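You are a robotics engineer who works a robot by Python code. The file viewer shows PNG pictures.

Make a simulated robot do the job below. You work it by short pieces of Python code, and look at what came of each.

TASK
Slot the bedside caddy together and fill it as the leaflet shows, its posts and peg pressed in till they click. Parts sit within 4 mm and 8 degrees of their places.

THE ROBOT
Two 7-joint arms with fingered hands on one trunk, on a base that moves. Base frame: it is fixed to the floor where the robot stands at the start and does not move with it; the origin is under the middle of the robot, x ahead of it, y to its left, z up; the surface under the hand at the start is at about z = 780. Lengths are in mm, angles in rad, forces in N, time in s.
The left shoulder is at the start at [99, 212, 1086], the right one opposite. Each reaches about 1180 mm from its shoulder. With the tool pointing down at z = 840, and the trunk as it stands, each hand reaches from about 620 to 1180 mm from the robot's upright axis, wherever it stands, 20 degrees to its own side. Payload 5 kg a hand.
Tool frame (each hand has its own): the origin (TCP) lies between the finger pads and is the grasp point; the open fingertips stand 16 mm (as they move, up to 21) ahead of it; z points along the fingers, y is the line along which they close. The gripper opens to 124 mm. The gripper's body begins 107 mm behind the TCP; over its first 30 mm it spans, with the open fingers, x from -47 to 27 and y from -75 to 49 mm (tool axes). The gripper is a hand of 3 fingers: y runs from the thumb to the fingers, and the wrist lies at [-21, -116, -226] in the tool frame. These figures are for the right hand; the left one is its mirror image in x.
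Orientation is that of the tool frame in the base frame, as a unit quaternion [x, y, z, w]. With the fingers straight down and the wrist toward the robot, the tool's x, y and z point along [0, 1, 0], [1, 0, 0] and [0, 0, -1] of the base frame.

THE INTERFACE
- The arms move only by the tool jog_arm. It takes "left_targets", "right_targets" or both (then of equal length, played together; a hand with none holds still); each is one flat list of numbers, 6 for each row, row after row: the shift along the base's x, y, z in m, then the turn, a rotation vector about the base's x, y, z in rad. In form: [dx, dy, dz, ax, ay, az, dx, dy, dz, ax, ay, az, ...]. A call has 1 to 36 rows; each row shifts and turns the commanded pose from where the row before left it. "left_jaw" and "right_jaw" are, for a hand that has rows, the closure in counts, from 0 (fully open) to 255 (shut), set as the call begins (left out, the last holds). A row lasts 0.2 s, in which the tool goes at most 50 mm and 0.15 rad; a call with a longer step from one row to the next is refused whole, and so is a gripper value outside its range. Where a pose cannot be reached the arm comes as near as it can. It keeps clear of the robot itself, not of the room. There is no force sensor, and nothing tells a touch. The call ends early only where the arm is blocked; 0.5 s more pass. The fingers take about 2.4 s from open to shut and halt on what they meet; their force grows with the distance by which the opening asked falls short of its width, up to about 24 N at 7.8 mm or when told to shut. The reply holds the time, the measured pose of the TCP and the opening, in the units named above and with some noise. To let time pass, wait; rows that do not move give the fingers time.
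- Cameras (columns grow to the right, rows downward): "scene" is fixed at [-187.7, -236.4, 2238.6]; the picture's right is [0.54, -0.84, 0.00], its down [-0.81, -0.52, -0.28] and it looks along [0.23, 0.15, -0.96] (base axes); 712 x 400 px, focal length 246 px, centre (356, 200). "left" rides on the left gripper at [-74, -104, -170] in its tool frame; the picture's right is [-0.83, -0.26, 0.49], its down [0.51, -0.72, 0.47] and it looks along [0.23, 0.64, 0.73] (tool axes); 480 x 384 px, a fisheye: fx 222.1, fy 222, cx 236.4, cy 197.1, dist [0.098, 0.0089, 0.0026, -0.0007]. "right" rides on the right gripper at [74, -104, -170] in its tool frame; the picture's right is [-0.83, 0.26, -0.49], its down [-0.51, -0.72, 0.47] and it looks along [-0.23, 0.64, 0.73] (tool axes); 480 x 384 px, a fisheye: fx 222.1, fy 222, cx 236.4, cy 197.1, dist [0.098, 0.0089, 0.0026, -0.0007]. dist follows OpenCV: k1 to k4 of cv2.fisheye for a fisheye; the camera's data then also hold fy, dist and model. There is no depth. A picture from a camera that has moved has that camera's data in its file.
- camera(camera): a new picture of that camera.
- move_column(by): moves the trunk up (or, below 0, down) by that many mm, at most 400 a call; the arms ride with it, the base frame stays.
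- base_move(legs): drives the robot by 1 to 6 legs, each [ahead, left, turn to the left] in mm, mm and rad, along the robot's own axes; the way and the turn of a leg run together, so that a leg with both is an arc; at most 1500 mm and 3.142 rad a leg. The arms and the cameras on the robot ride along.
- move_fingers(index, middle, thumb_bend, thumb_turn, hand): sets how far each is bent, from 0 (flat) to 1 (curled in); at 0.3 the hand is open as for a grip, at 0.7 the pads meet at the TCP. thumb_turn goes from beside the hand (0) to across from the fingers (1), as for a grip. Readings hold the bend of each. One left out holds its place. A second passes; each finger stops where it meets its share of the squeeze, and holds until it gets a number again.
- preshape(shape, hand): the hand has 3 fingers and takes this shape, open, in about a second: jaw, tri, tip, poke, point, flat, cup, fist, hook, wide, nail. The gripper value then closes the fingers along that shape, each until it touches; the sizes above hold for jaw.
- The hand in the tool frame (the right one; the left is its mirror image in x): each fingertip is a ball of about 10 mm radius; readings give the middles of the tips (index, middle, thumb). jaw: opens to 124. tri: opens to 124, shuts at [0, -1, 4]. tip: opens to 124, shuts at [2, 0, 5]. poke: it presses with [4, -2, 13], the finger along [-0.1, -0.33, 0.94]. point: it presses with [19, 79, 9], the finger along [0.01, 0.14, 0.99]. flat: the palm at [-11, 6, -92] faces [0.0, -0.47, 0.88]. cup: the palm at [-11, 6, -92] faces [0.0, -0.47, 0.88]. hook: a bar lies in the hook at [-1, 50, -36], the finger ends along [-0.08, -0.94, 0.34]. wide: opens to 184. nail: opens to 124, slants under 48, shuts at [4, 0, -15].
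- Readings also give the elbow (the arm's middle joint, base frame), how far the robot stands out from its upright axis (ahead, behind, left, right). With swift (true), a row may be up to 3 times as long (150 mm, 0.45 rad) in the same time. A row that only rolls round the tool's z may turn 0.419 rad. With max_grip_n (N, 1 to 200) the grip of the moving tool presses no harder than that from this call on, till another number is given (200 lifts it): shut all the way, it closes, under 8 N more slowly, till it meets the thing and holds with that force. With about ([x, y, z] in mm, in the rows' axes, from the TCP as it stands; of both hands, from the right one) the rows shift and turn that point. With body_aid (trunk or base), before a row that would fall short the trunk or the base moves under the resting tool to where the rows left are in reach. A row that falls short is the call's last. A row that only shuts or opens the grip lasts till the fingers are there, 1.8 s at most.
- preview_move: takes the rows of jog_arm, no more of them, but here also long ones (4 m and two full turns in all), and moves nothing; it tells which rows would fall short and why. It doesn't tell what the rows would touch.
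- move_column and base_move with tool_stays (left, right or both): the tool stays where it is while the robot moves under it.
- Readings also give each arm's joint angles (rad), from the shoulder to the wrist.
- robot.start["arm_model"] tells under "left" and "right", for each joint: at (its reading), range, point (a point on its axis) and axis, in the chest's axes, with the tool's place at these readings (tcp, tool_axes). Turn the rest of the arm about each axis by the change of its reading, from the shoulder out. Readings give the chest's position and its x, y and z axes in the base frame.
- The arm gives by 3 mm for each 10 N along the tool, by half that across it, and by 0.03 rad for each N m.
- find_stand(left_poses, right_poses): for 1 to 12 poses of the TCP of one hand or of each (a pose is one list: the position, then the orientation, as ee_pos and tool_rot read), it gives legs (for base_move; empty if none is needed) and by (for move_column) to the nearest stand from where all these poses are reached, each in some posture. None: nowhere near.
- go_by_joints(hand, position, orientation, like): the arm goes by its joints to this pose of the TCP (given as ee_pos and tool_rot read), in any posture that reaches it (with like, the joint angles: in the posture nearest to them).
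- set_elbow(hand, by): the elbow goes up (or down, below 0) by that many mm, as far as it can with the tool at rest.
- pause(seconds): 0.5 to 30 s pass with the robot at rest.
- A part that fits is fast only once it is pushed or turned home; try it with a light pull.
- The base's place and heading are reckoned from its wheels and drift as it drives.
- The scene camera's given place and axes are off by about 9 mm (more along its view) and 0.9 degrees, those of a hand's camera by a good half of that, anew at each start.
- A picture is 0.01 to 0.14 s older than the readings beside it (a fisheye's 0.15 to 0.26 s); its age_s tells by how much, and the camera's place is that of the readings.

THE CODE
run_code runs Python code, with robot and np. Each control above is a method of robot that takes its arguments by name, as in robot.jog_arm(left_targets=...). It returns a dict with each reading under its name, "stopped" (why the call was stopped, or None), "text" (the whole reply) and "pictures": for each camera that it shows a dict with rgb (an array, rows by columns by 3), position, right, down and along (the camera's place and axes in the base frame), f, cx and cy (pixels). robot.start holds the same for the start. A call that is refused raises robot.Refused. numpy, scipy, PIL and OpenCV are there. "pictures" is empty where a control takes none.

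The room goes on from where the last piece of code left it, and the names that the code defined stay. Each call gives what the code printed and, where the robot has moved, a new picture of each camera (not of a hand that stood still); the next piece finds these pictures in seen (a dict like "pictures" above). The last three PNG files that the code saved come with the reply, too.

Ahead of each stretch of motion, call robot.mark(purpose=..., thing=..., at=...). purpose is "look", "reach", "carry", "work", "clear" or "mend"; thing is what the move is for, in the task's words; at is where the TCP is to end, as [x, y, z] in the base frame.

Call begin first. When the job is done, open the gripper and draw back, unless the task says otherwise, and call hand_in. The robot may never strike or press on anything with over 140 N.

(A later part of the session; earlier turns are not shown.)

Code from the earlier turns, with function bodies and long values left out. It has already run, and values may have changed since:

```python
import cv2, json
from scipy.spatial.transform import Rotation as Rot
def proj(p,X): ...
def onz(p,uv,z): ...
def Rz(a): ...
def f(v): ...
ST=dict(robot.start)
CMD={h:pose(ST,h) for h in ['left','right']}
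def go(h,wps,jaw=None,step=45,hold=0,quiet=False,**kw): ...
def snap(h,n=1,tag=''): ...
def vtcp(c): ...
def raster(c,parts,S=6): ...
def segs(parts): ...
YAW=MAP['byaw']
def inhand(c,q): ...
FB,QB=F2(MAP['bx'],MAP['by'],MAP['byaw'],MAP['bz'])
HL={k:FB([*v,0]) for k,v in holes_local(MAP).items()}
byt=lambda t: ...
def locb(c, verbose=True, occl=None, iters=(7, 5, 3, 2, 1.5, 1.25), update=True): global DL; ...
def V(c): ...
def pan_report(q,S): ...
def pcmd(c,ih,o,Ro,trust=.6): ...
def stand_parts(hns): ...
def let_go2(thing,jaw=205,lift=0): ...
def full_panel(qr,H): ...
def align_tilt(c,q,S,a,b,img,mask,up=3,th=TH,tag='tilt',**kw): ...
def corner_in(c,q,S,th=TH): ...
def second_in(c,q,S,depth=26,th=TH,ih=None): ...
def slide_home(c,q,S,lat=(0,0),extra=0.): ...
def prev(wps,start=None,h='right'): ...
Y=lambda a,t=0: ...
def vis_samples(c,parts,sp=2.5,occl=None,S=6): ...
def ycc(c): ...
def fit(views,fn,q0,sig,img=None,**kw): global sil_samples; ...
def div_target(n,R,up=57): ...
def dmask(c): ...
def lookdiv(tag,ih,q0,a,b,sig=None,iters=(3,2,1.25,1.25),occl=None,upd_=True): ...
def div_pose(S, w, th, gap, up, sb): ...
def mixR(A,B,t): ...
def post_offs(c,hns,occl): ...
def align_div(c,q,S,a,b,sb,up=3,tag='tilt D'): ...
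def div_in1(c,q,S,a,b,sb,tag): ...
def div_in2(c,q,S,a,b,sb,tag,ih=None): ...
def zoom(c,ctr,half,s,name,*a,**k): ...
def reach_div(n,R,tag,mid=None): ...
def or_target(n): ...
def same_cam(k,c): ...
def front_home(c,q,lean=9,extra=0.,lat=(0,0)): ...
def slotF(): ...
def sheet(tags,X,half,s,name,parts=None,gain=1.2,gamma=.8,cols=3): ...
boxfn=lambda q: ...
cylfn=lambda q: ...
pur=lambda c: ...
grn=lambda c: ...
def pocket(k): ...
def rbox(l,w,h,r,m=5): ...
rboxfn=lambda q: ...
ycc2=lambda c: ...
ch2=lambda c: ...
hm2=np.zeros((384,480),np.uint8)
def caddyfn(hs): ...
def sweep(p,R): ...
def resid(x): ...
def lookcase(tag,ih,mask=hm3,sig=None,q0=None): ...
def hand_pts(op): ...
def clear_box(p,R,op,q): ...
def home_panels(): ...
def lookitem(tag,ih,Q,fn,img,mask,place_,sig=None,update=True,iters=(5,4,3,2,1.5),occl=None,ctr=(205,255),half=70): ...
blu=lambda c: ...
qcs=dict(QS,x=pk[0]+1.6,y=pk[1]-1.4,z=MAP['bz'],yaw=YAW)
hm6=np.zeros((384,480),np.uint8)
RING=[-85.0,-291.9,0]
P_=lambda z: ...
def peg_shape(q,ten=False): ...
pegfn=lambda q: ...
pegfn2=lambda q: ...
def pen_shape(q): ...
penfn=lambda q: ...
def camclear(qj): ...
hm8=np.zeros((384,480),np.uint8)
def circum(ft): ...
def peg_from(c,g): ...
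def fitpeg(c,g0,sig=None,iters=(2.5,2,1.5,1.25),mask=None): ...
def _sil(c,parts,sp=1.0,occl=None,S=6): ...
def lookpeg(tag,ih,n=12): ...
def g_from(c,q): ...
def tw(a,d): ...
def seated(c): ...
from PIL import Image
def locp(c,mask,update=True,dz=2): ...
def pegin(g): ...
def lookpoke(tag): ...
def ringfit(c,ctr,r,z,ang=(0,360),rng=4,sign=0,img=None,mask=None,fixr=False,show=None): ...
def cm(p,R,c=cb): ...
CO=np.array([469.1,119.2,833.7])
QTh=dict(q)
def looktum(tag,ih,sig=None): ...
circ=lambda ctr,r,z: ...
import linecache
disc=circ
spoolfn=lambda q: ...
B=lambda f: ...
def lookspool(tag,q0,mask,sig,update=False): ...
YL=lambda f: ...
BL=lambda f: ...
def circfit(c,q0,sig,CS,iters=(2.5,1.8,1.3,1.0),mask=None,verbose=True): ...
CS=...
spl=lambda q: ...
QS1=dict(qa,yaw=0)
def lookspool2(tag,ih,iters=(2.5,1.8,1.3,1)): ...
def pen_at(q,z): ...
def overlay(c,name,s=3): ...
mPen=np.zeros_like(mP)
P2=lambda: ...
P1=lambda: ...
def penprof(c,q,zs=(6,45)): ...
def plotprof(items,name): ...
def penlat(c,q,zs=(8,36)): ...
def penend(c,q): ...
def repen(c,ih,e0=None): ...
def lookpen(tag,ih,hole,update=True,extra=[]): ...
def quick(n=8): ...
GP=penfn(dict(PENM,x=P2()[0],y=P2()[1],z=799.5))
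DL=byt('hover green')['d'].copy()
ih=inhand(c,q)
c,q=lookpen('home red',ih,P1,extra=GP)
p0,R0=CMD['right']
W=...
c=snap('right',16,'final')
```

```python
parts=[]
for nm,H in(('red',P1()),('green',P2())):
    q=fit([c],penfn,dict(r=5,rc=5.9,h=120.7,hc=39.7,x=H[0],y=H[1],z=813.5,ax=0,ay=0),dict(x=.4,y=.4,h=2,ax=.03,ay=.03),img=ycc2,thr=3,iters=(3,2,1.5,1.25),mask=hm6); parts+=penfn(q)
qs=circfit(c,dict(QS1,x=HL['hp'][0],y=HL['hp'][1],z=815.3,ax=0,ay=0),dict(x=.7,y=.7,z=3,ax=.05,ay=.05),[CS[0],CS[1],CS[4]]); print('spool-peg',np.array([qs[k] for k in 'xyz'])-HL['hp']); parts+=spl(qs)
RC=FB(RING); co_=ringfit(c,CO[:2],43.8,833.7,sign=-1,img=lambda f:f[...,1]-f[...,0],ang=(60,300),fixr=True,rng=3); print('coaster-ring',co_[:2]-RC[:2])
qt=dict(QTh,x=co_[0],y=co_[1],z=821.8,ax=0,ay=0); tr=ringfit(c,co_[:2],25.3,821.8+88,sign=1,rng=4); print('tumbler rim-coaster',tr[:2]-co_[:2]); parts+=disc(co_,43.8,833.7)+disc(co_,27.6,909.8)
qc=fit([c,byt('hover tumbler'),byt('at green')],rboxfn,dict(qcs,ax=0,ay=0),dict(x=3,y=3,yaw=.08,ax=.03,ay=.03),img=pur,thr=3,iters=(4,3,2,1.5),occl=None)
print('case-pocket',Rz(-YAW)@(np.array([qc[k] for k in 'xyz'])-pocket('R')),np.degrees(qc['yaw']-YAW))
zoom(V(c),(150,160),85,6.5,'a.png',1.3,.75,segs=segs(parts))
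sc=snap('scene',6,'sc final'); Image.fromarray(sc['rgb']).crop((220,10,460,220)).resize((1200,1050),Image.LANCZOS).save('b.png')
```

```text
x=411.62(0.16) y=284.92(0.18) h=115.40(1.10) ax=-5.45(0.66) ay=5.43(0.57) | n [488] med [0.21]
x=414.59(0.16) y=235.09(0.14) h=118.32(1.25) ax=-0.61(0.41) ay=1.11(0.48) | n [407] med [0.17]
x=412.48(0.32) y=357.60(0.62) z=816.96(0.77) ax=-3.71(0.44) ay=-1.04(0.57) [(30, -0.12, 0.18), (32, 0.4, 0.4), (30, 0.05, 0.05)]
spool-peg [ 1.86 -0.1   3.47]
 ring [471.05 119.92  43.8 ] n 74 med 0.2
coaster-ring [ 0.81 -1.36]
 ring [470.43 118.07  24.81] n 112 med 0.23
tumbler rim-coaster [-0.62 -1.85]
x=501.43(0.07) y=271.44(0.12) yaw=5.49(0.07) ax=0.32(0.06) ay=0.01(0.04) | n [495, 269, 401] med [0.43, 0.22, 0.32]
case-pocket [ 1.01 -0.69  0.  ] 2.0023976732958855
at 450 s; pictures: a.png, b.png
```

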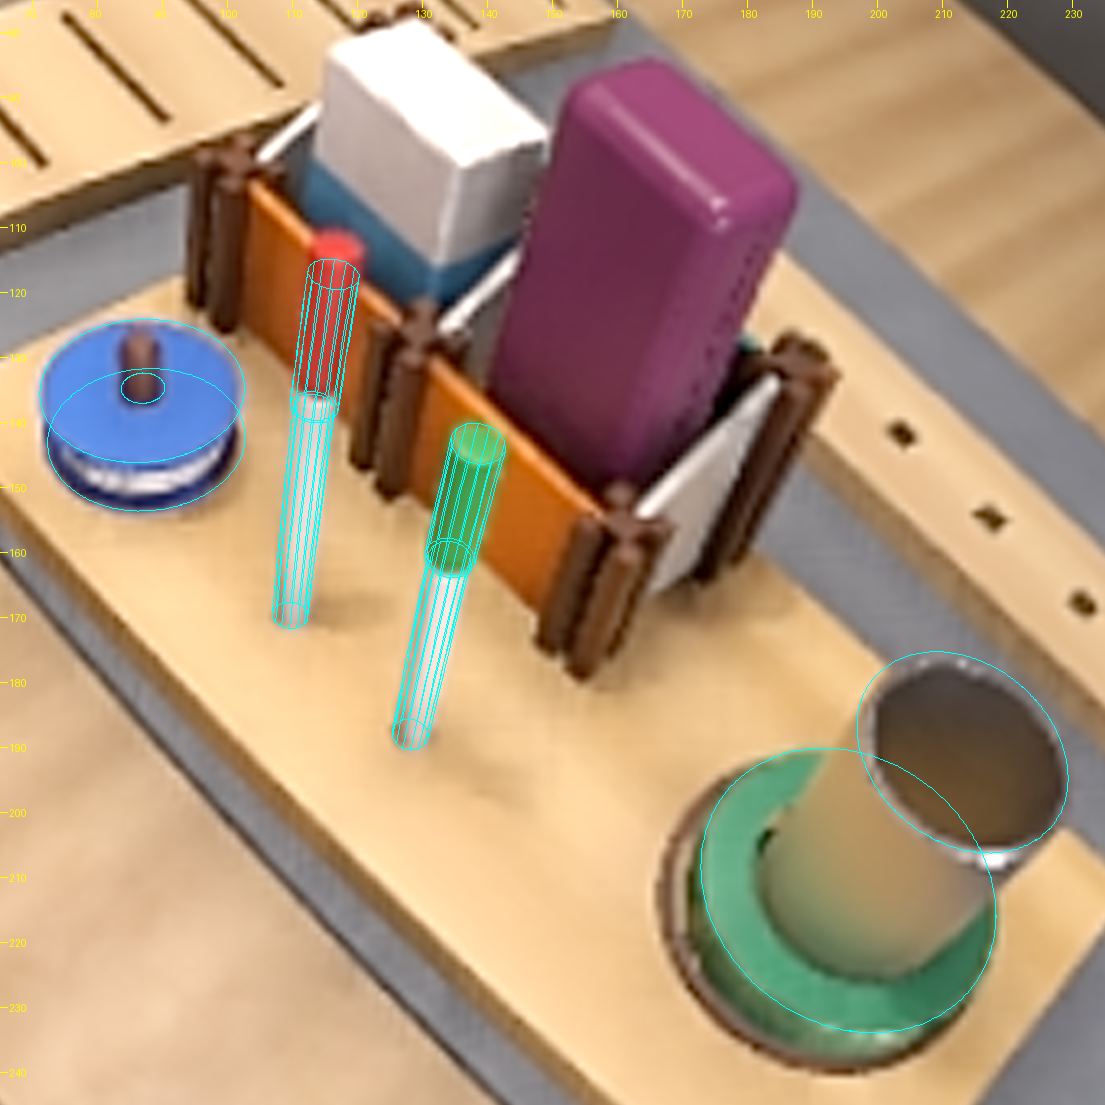

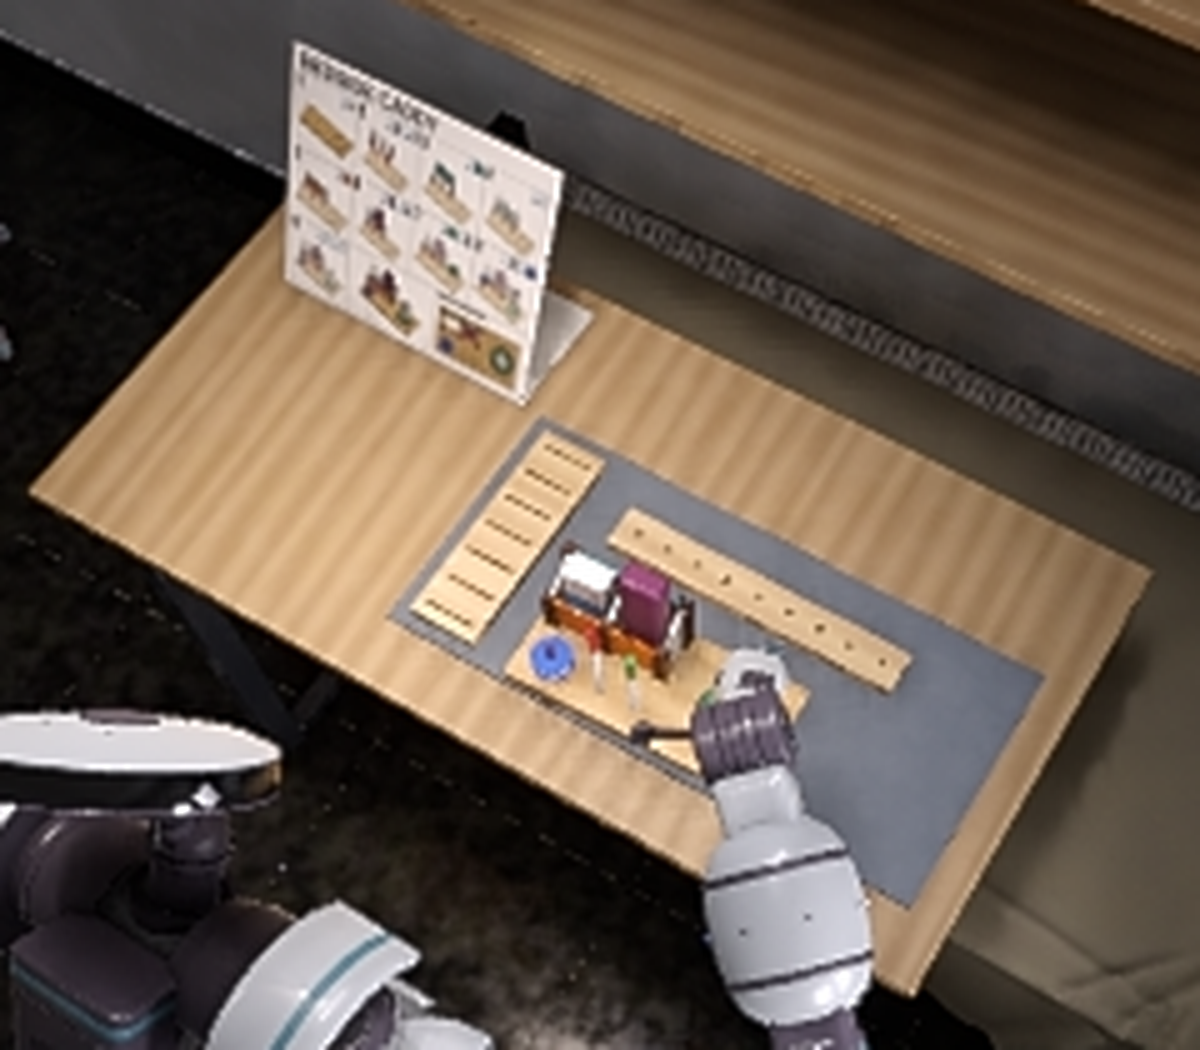

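```python
cl=snap('left',24,'left final'); sc=snap('scene',24,'sc final2')
Image.fromarray(cl['rgb']).resize((960,768),Image.LANCZOS).save('a.png')
print(cl['position'],proj(cl,np.array([P1()+[0,0,120]])))
up=lambda H:dict(r=5,rc=5.9,h=120.2,hc=39.7,x=H[0],y=H[1],z=813.5,ax=0,ay=0)
zoom(V(c),(124,150),45,12,'b.png',1.3,.75,segs=segs(penfn(up(P1()))+penfn(up(P2()))))
```

```text
[ 307.8 1088.3 1069.6] [[939.95 141.51]]
at 450 s; pictures: a.png, b.png
```

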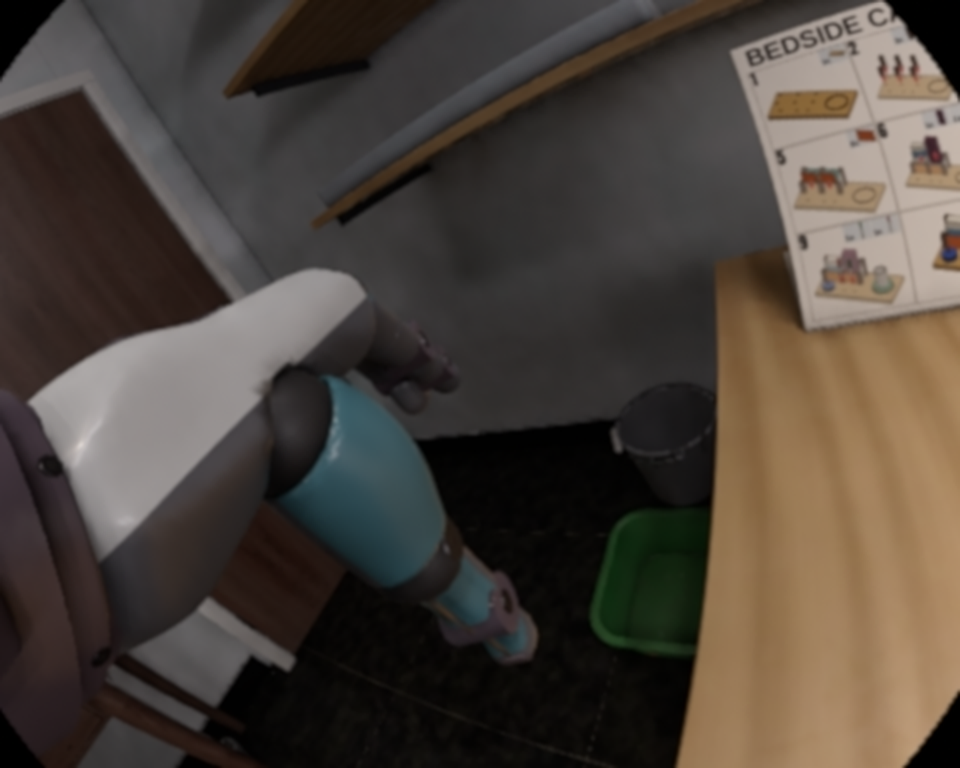

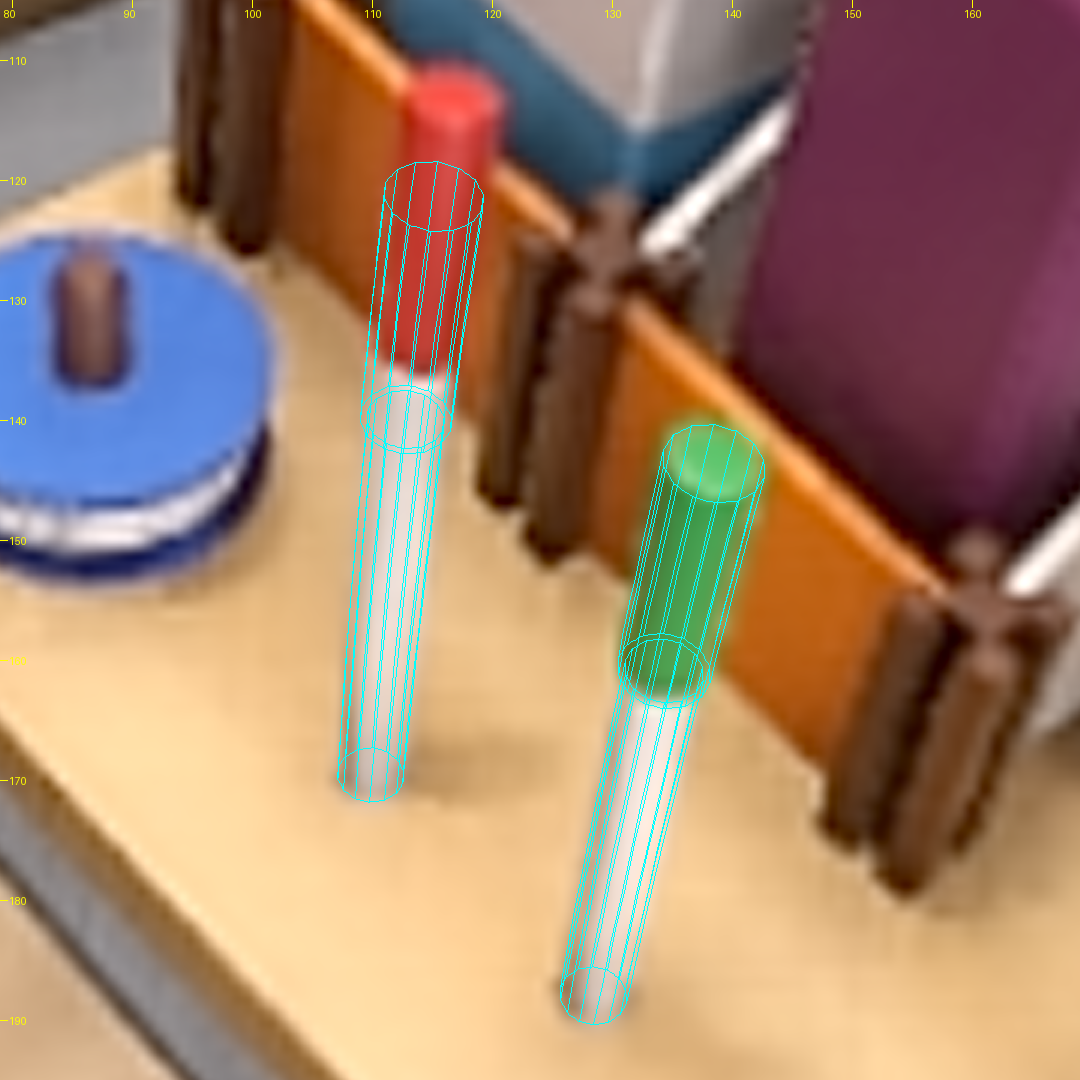

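```python
v=V(c); H=P1()
def ray(v,uv):
    a=onz(v,np.array(uv,float),900.); b=onz(v,np.array(uv,float),950.); return np.ravel(a),np.ravel(b)
def penq(g):
    up_=Rot.from_rotvec([g['ax'],g['ay'],0]).apply([0,0,1]); o=H+[g['dx'],g['dy'],0]
    return dict(r=5,rc=5.9,h=120.2+g['up'],hc=39.7,x=o[0],y=o[1],z=o[2],ax=g['ax'],ay=g['ay'])
for g0 in (dict(dx=0,dy=0,up=0,ax=-.11,ay=.11),dict(dx=0,dy=0,up=8,ax=-.06,ay=.06),dict(dx=0,dy=0,up=13,ax=-.03,ay=.03)):
    g=fit([c],lambda g:penfn(penq(g)),g0,dict(dx=.5,dy=.5,up=10,ax=.15,ay=.15),img=ycc2,thr=3,iters=(2,1.5,1.25),mask=hm6)
zoom(V(c),(116,140),36,15,'a.png',1.3,.75,segs=segs(penfn(penq(g))))
u=proj(sc,np.array([H+[0,0,100],P2()+[0,0,100]])); print(u)
zoom(sc,(343,140),16,32,'b.png',1.3,.8)
```

```text
dx=-0.68(0.17) dy=-0.25(0.19) up=-3.83(1.20) ax=-9.99(0.96) ay=9.26(0.83) | n [498] med [0.16]
dx=-0.67(0.17) dy=-0.23(0.19) up=-3.44(1.21) ax=-9.68(0.95) ay=9.00(0.81) | n [501] med [0.16]
dx=-0.67(0.17) dy=-0.22(0.19) up=-3.27(1.21) ax=-9.55(0.94) ay=8.88(0.81) | n [501] med [0.16]
[[337.05 136.11]
 [344.22 139.72]]
at 450 s; pictures: a.png, b.png
```

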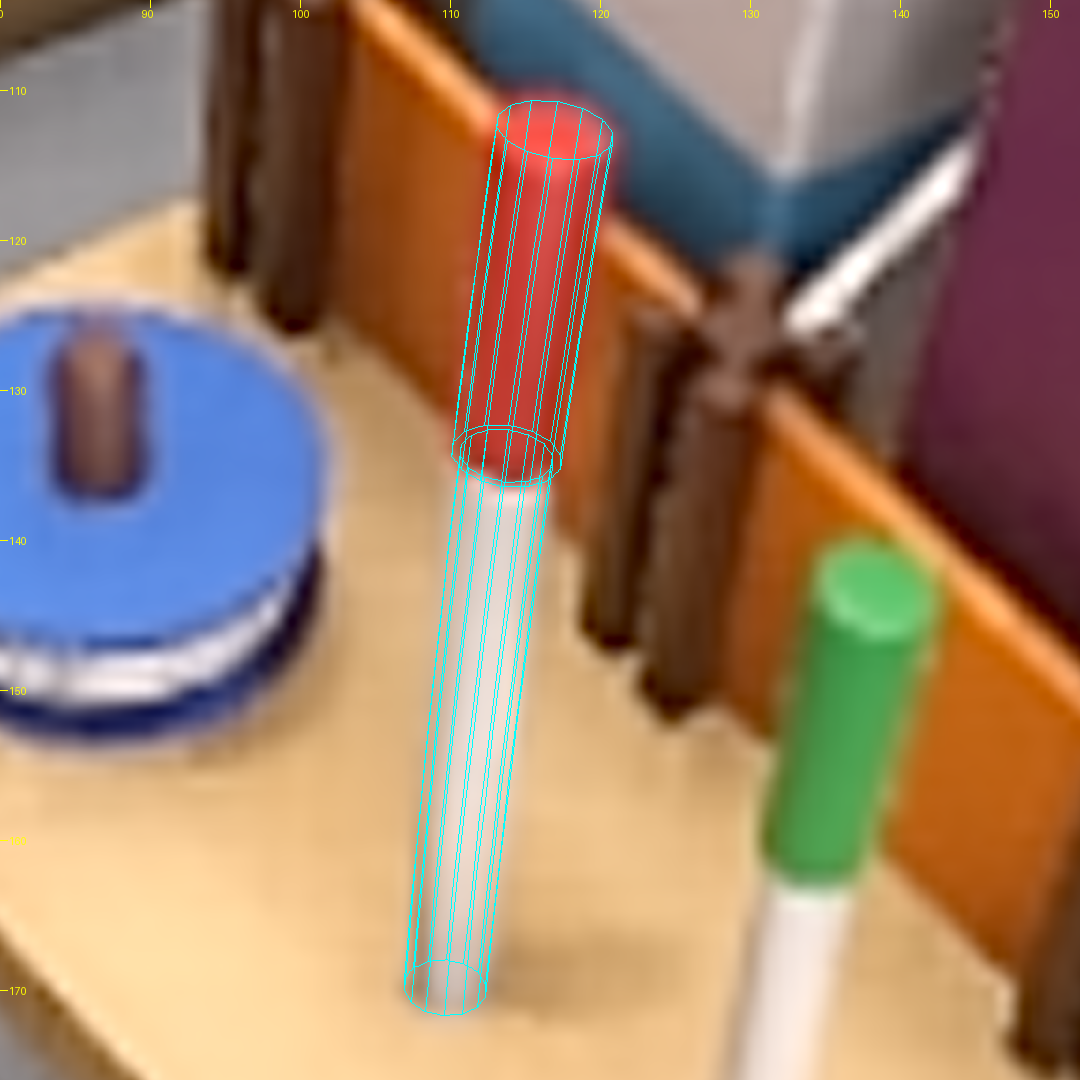

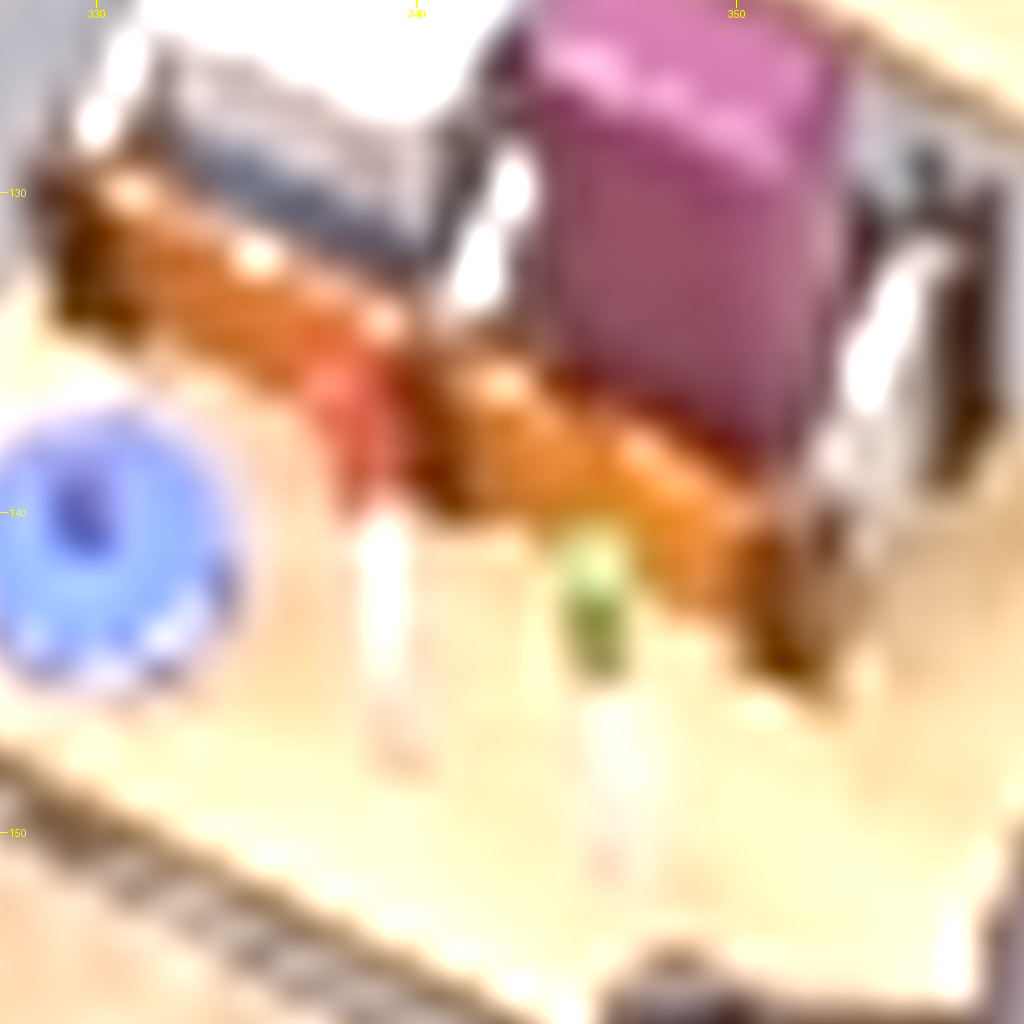

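```python
for nm in list(linecache.cache):
    s_=''.join(linecache.getlines(nm)) if nm.startswith('code') else ''
    if 'def ray(p,uv' in s_:
        i=s_.index('def ray(p,uv'); j=s_.index('\ndef ',i+5); exec(s_[i:j]); print('restored from',nm); break
cF=c
robot.mark(purpose='mend',thing='red pen',at=[416.,289.,972.])
Rk=byt('home red')['cmd'][1]; pc=np.array([415.,288.5,972.])-[2,.3,-1.6]
W=[(np.array([385,225,1006.]),mixR(CMD['right'][1],Rk,.75) if False else Y(38),40),(pc+[-4,-6,22],Rk,32),(pc,Rk,12)]
print(prev([(w[0],w[1]) for w in W]))
go('right',W,jaw=150,hold=1,quiet=True); print(ST['right_fingertips'])
c=snap('right',16,'over red2'); c['cmd']=CMD['right']; DL=byt('hover red')['d'].copy(); c['d']=DL.copy()
c['mask']=np.maximum(hm2,cv2.dilate(raster(V(c),penfn(penq(g))+GP,1),np.ones((11,11),np.uint8))); locb(c); c['mask']=hm2
H=P1()
for g0 in (dict(dx=0,dy=0,up=0,ax=-.11,ay=.11),dict(dx=0,dy=0,up=9,ax=-.05,ay=.05)):
    g=fit([cF,c],lambda g:penfn(penq(g)),g0,dict(dx=.5,dy=.5,up=10,ax=.15,ay=.15),img=ycc2,thr=3,iters=(6,4,3,2,1.5,1.25),mask=hm8)
zoom(V(c),(205,255),40,13,'a.png',1.3,.75,segs=segs(penfn(penq(g)))); zoom(V(cF),(116,140),36,15,'b.png',1.3,.75,segs=segs(penfn(penq(g))))
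```

```text
restored from code2
['every row is in reach']
[[11.7, 34.8, 5.8], [-13.4, 34.4, 4.6], [0.0, -36.1, 4.2]]
loc board 62/69 rest 221/267 TCP [415.   288.87 974.33] rot [-2.65 -5.13 44.94] | -cmd [2.   0.67 0.73] | board moved [-0.27  0.03] 0.04 sd [0.1  0.16]
dx=-0.34(0.10) dy=0.01(0.06) up=0.08(0.20) ax=-6.84(0.05) ay=6.64(0.08) | n [509, 443] med [0.17, 0.18]
dx=-0.32(0.10) dy=0.03(0.06) up=0.08(0.19) ax=-6.84(0.05) ay=6.64(0.08) | n [509, 432] med [0.17, 0.17]
at 453 s; pictures: scene, right, a.png, b.png
```

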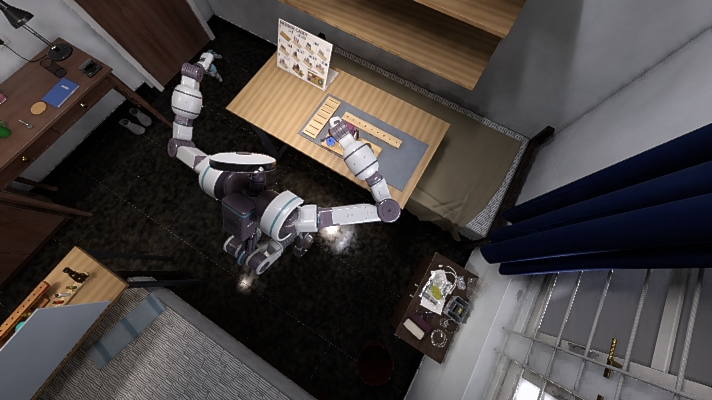

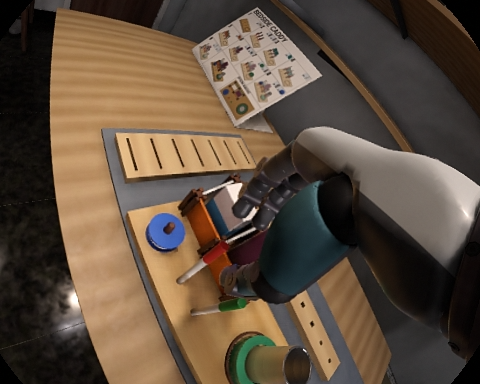

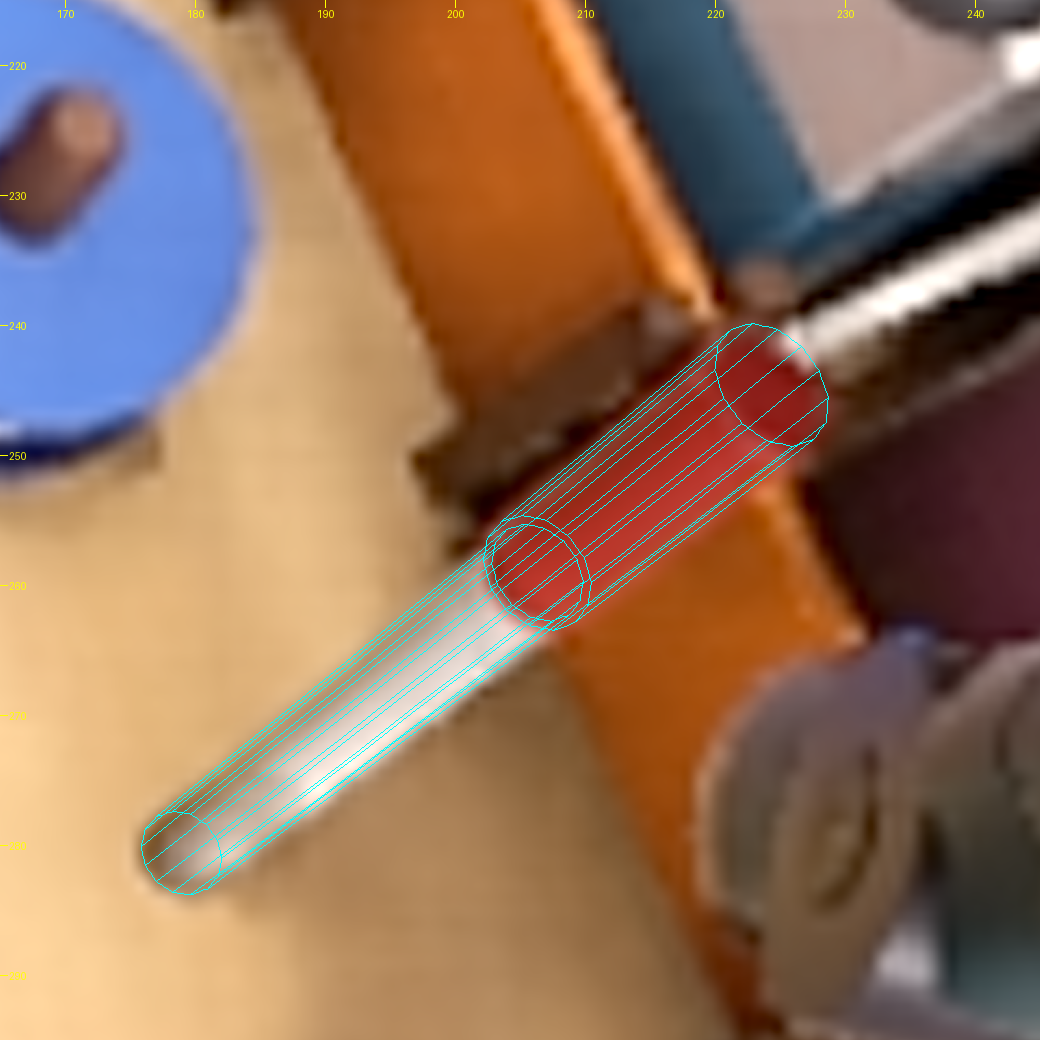

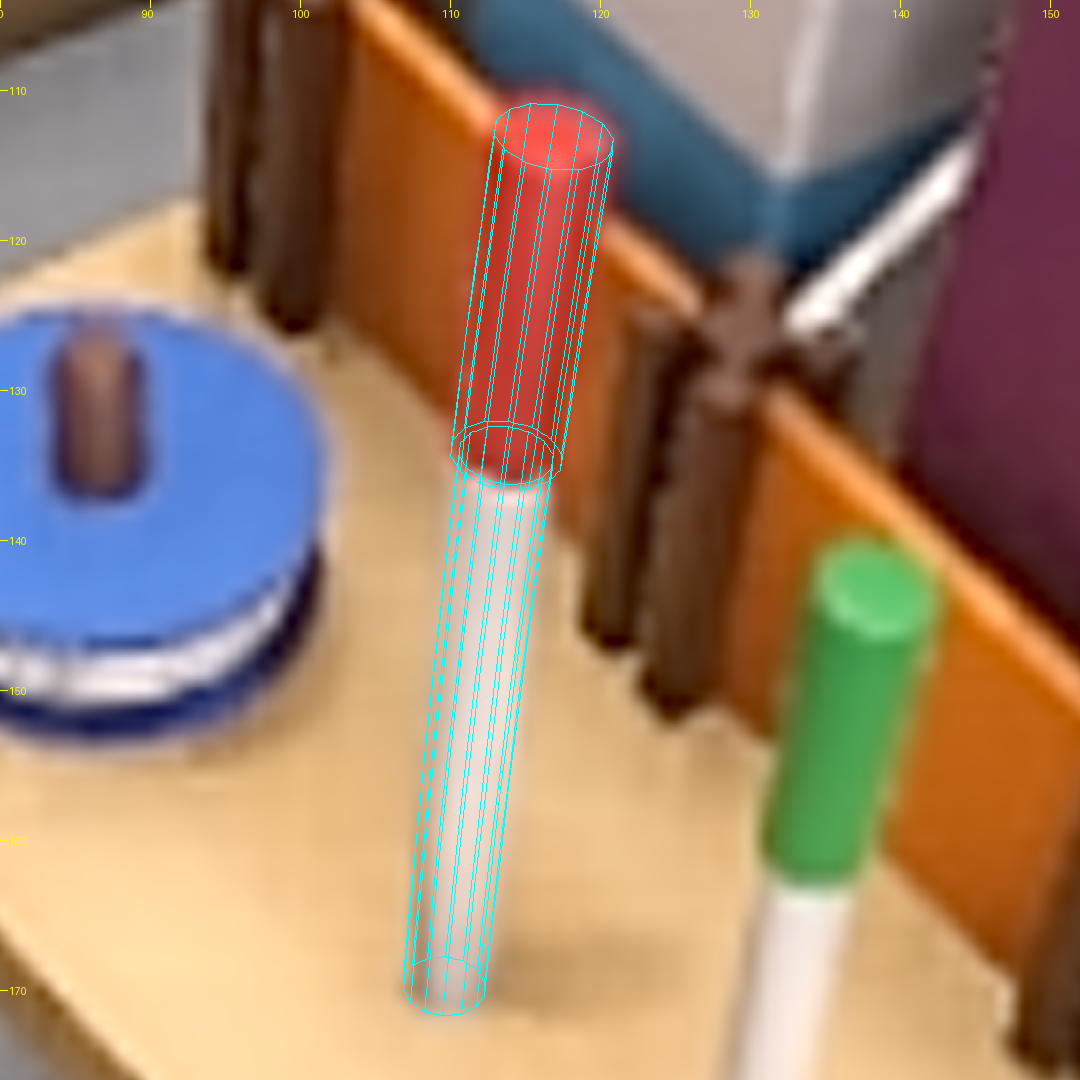

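```python
pv,Rv=vtcp(c); p0,R0=CMD['right']; qr_=penq(g); AX=np.r_[H[:2]+[-.2,0],921.]
pE=AX-Rv@np.array([0,4.3,4.5]); pD=AX-Rv@np.array([0,-3.,4.5]); off=np.array([2.2,.4,-1.]); print(pD,pE,'pen at pinch',Rv.T@(pen_at(qr_,921)-pD),'top',Rv.T@(pen_at(qr_,932)-pD))
robot.mark(purpose='mend',thing='red pen',at=[float(x) for x in pE])
go('right',[(pD-off,R0,12)],quiet=True)
go('right',[(pE-off,R0,2.5)],jaw=229,hold=6,quiet=True,max_grip_n=3); print(ST['right_fingertips'],ST['right_opening'])
def lookred(tag,mask,g0):
    c=snap('right',16,tag); c['cmd']=CMD['right']; c['d']=DL.copy()
    c['mask']=np.maximum(mask,cv2.dilate(raster(V(c),penfn(penq(g0))+GP,1),np.ones((11,11),np.uint8))); locb(c,iters=(4,3,2,1.5,1.25)); c['mask']=mask
    global H; H=P1(); g=fit([c],lambda g:penfn(penq(g)),g0,dict(dx=.3,dy=.3,ax=.08,ay=.08),img=ycc2,thr=3,iters=(4,3,2,1.5,1.25),mask=mask)
    pv,Rv=vtcp(c); print(' pen at pinch height',Rv.T@(pen_at(penq(g),921)-pv),'hole axis',Rv.T@(np.r_[H[:2],921]-pv))
    zoom(V(c),(222,250),36,15,'a.png',1.6,.7,segs=segs(penfn(penq(g)))); zoom(V(c),(222,250),36,15,'b.png',1.6,.7); return c,g
mC=np.maximum(mPen,hm8)
c,g=lookred('cage red',mC,dict(dx=-.2,dy=0,up=0,ax=0,ay=0))
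```

```text
[413.26 286.97 925.67] [408.12 281.8  925.21] pen at pinch [ 0.43 14.95  5.61] top [-0.37 17.49 -5.22]
[[12.0, 15.8, 5.6], [-12.1, 15.8, 6.0], [0.1, -16.5, 3.7]] 14.1
loc board 64/72 rest 207/253 TCP [409.3  281.4  925.53] rot [-2.62 -5.16 44.82] | -cmd [ 3.39 -0.   -0.67] | board moved [0.23 0.36] -0.07 sd [0.09 0.15]
dx=-0.35(0.18) dy=-0.80(0.06) ax=-0.09(0.11) ay=0.83(0.53) | n [303] med [0.17]
 pen at pinch height [-0.19  4.79  4.88] hole axis [1.1  4.38 4.75]
at 456 s; pictures: scene, right, a.png, b.png
```

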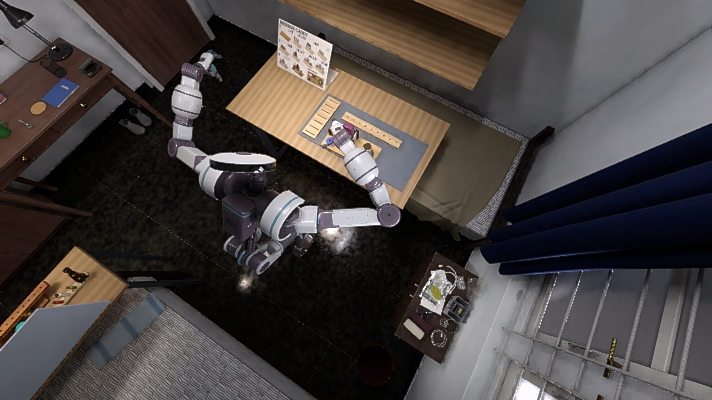

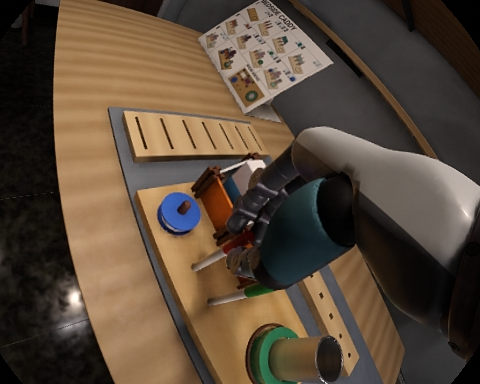

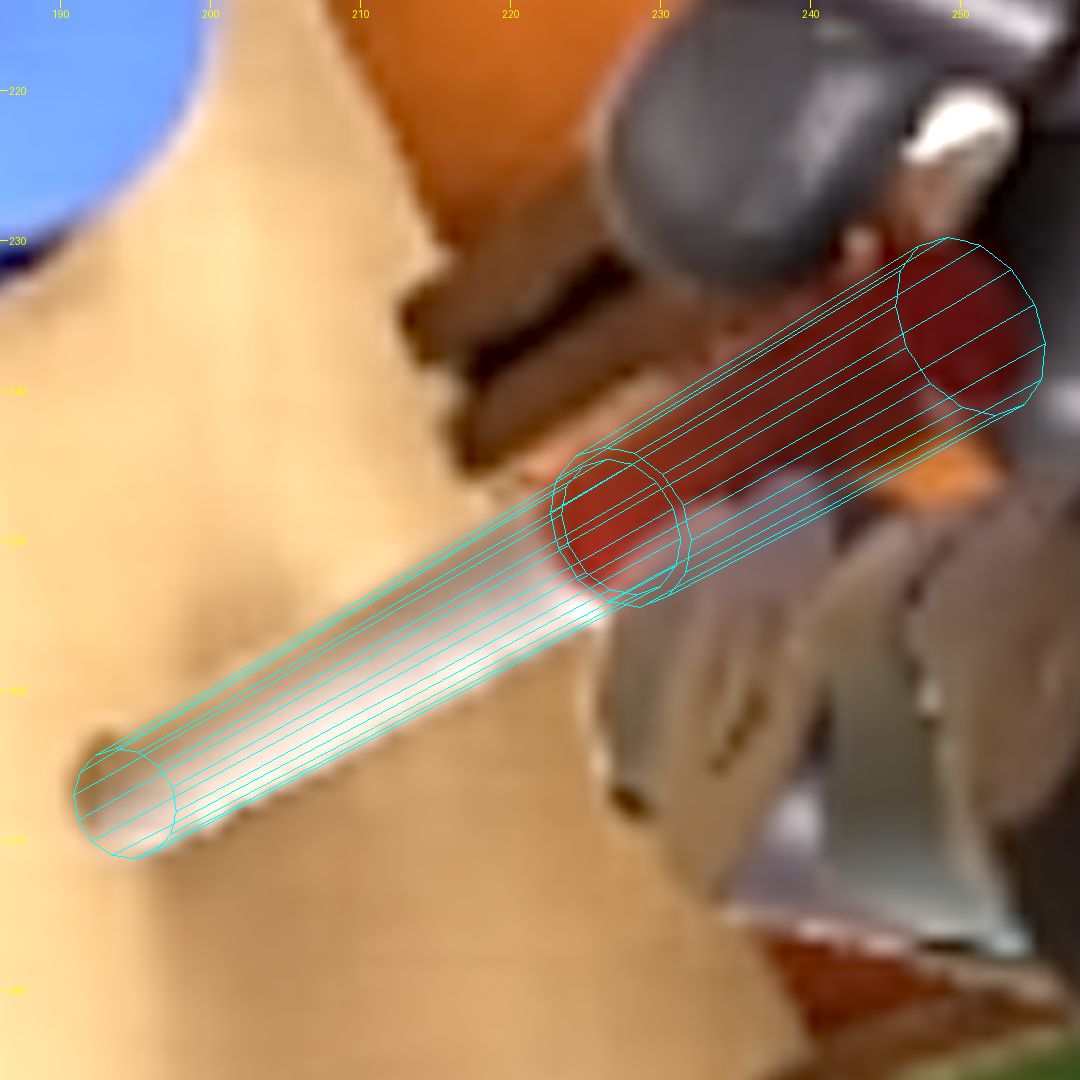

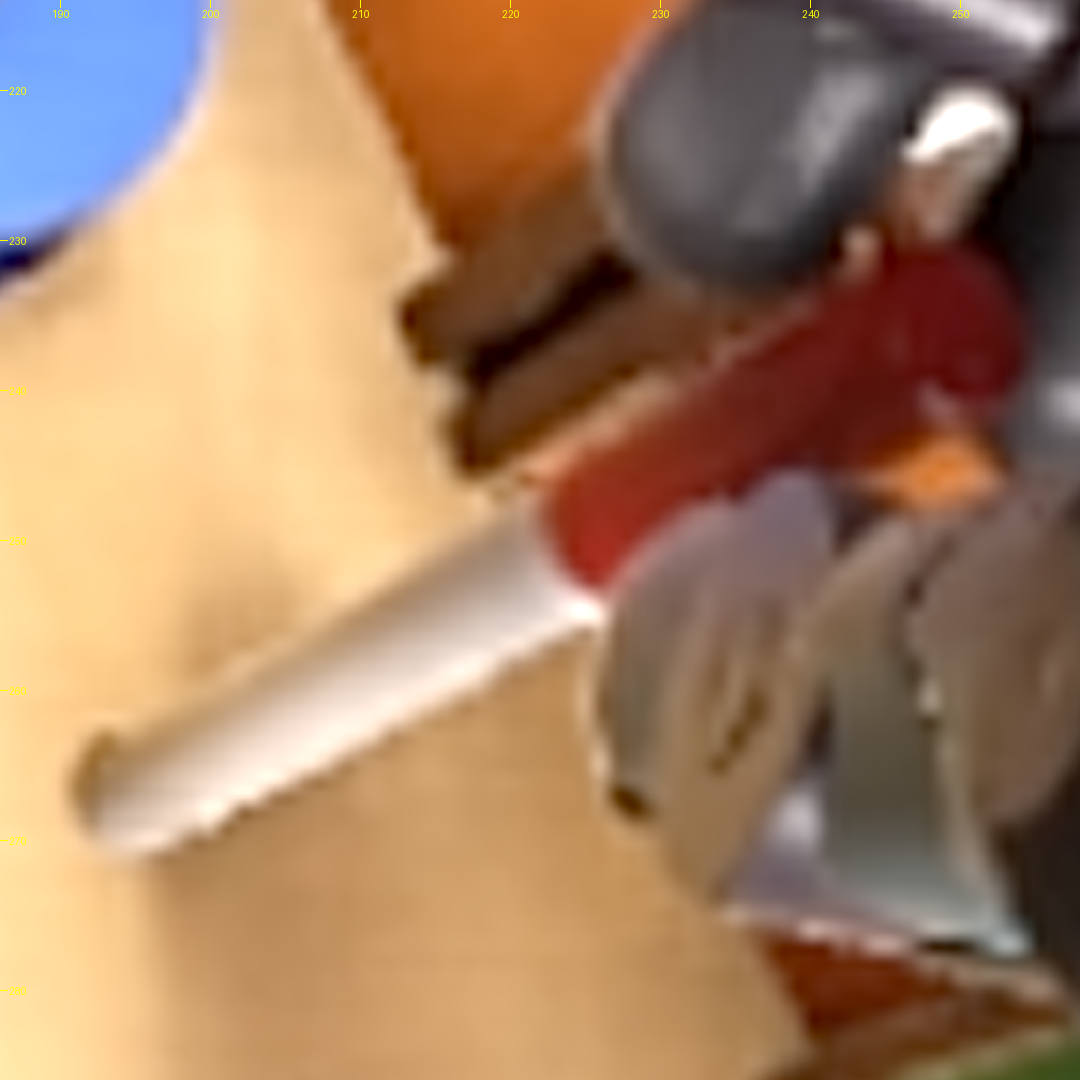

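```python
robot.mark(purpose='clear',thing='red pen',at=[372.,55.,1005.])
go('right',[],jaw=172,hold=5,quiet=True); print(ST['right_fingertips'],ST['right_opening'])
c,g=lookred('free red',hm8,dict(dx=-.2,dy=0,up=0,ax=0,ay=0))
```

```text
[[11.7, 30.0, 5.7], [-11.5, 29.0, 4.7], [-0.4, -30.2, 2.8]] 40.4
loc board 64/71 rest 209/253 TCP [409.33 281.35 925.58] rot [-2.61 -5.16 44.82] | -cmd [ 3.41 -0.06 -0.63] | board moved [0.01 0.  ] 0.01 sd [0.09 0.15]
dx=-0.35(0.18) dy=-0.96(0.05) ax=-0.40(0.06) ay=0.82(0.32) | n [388] med [0.28]
 pen at pinch height [0.17 5.1  4.91] hole axis [1.16 4.4  4.8 ]
at 458 s; pictures: scene, right, a.png, b.png
```

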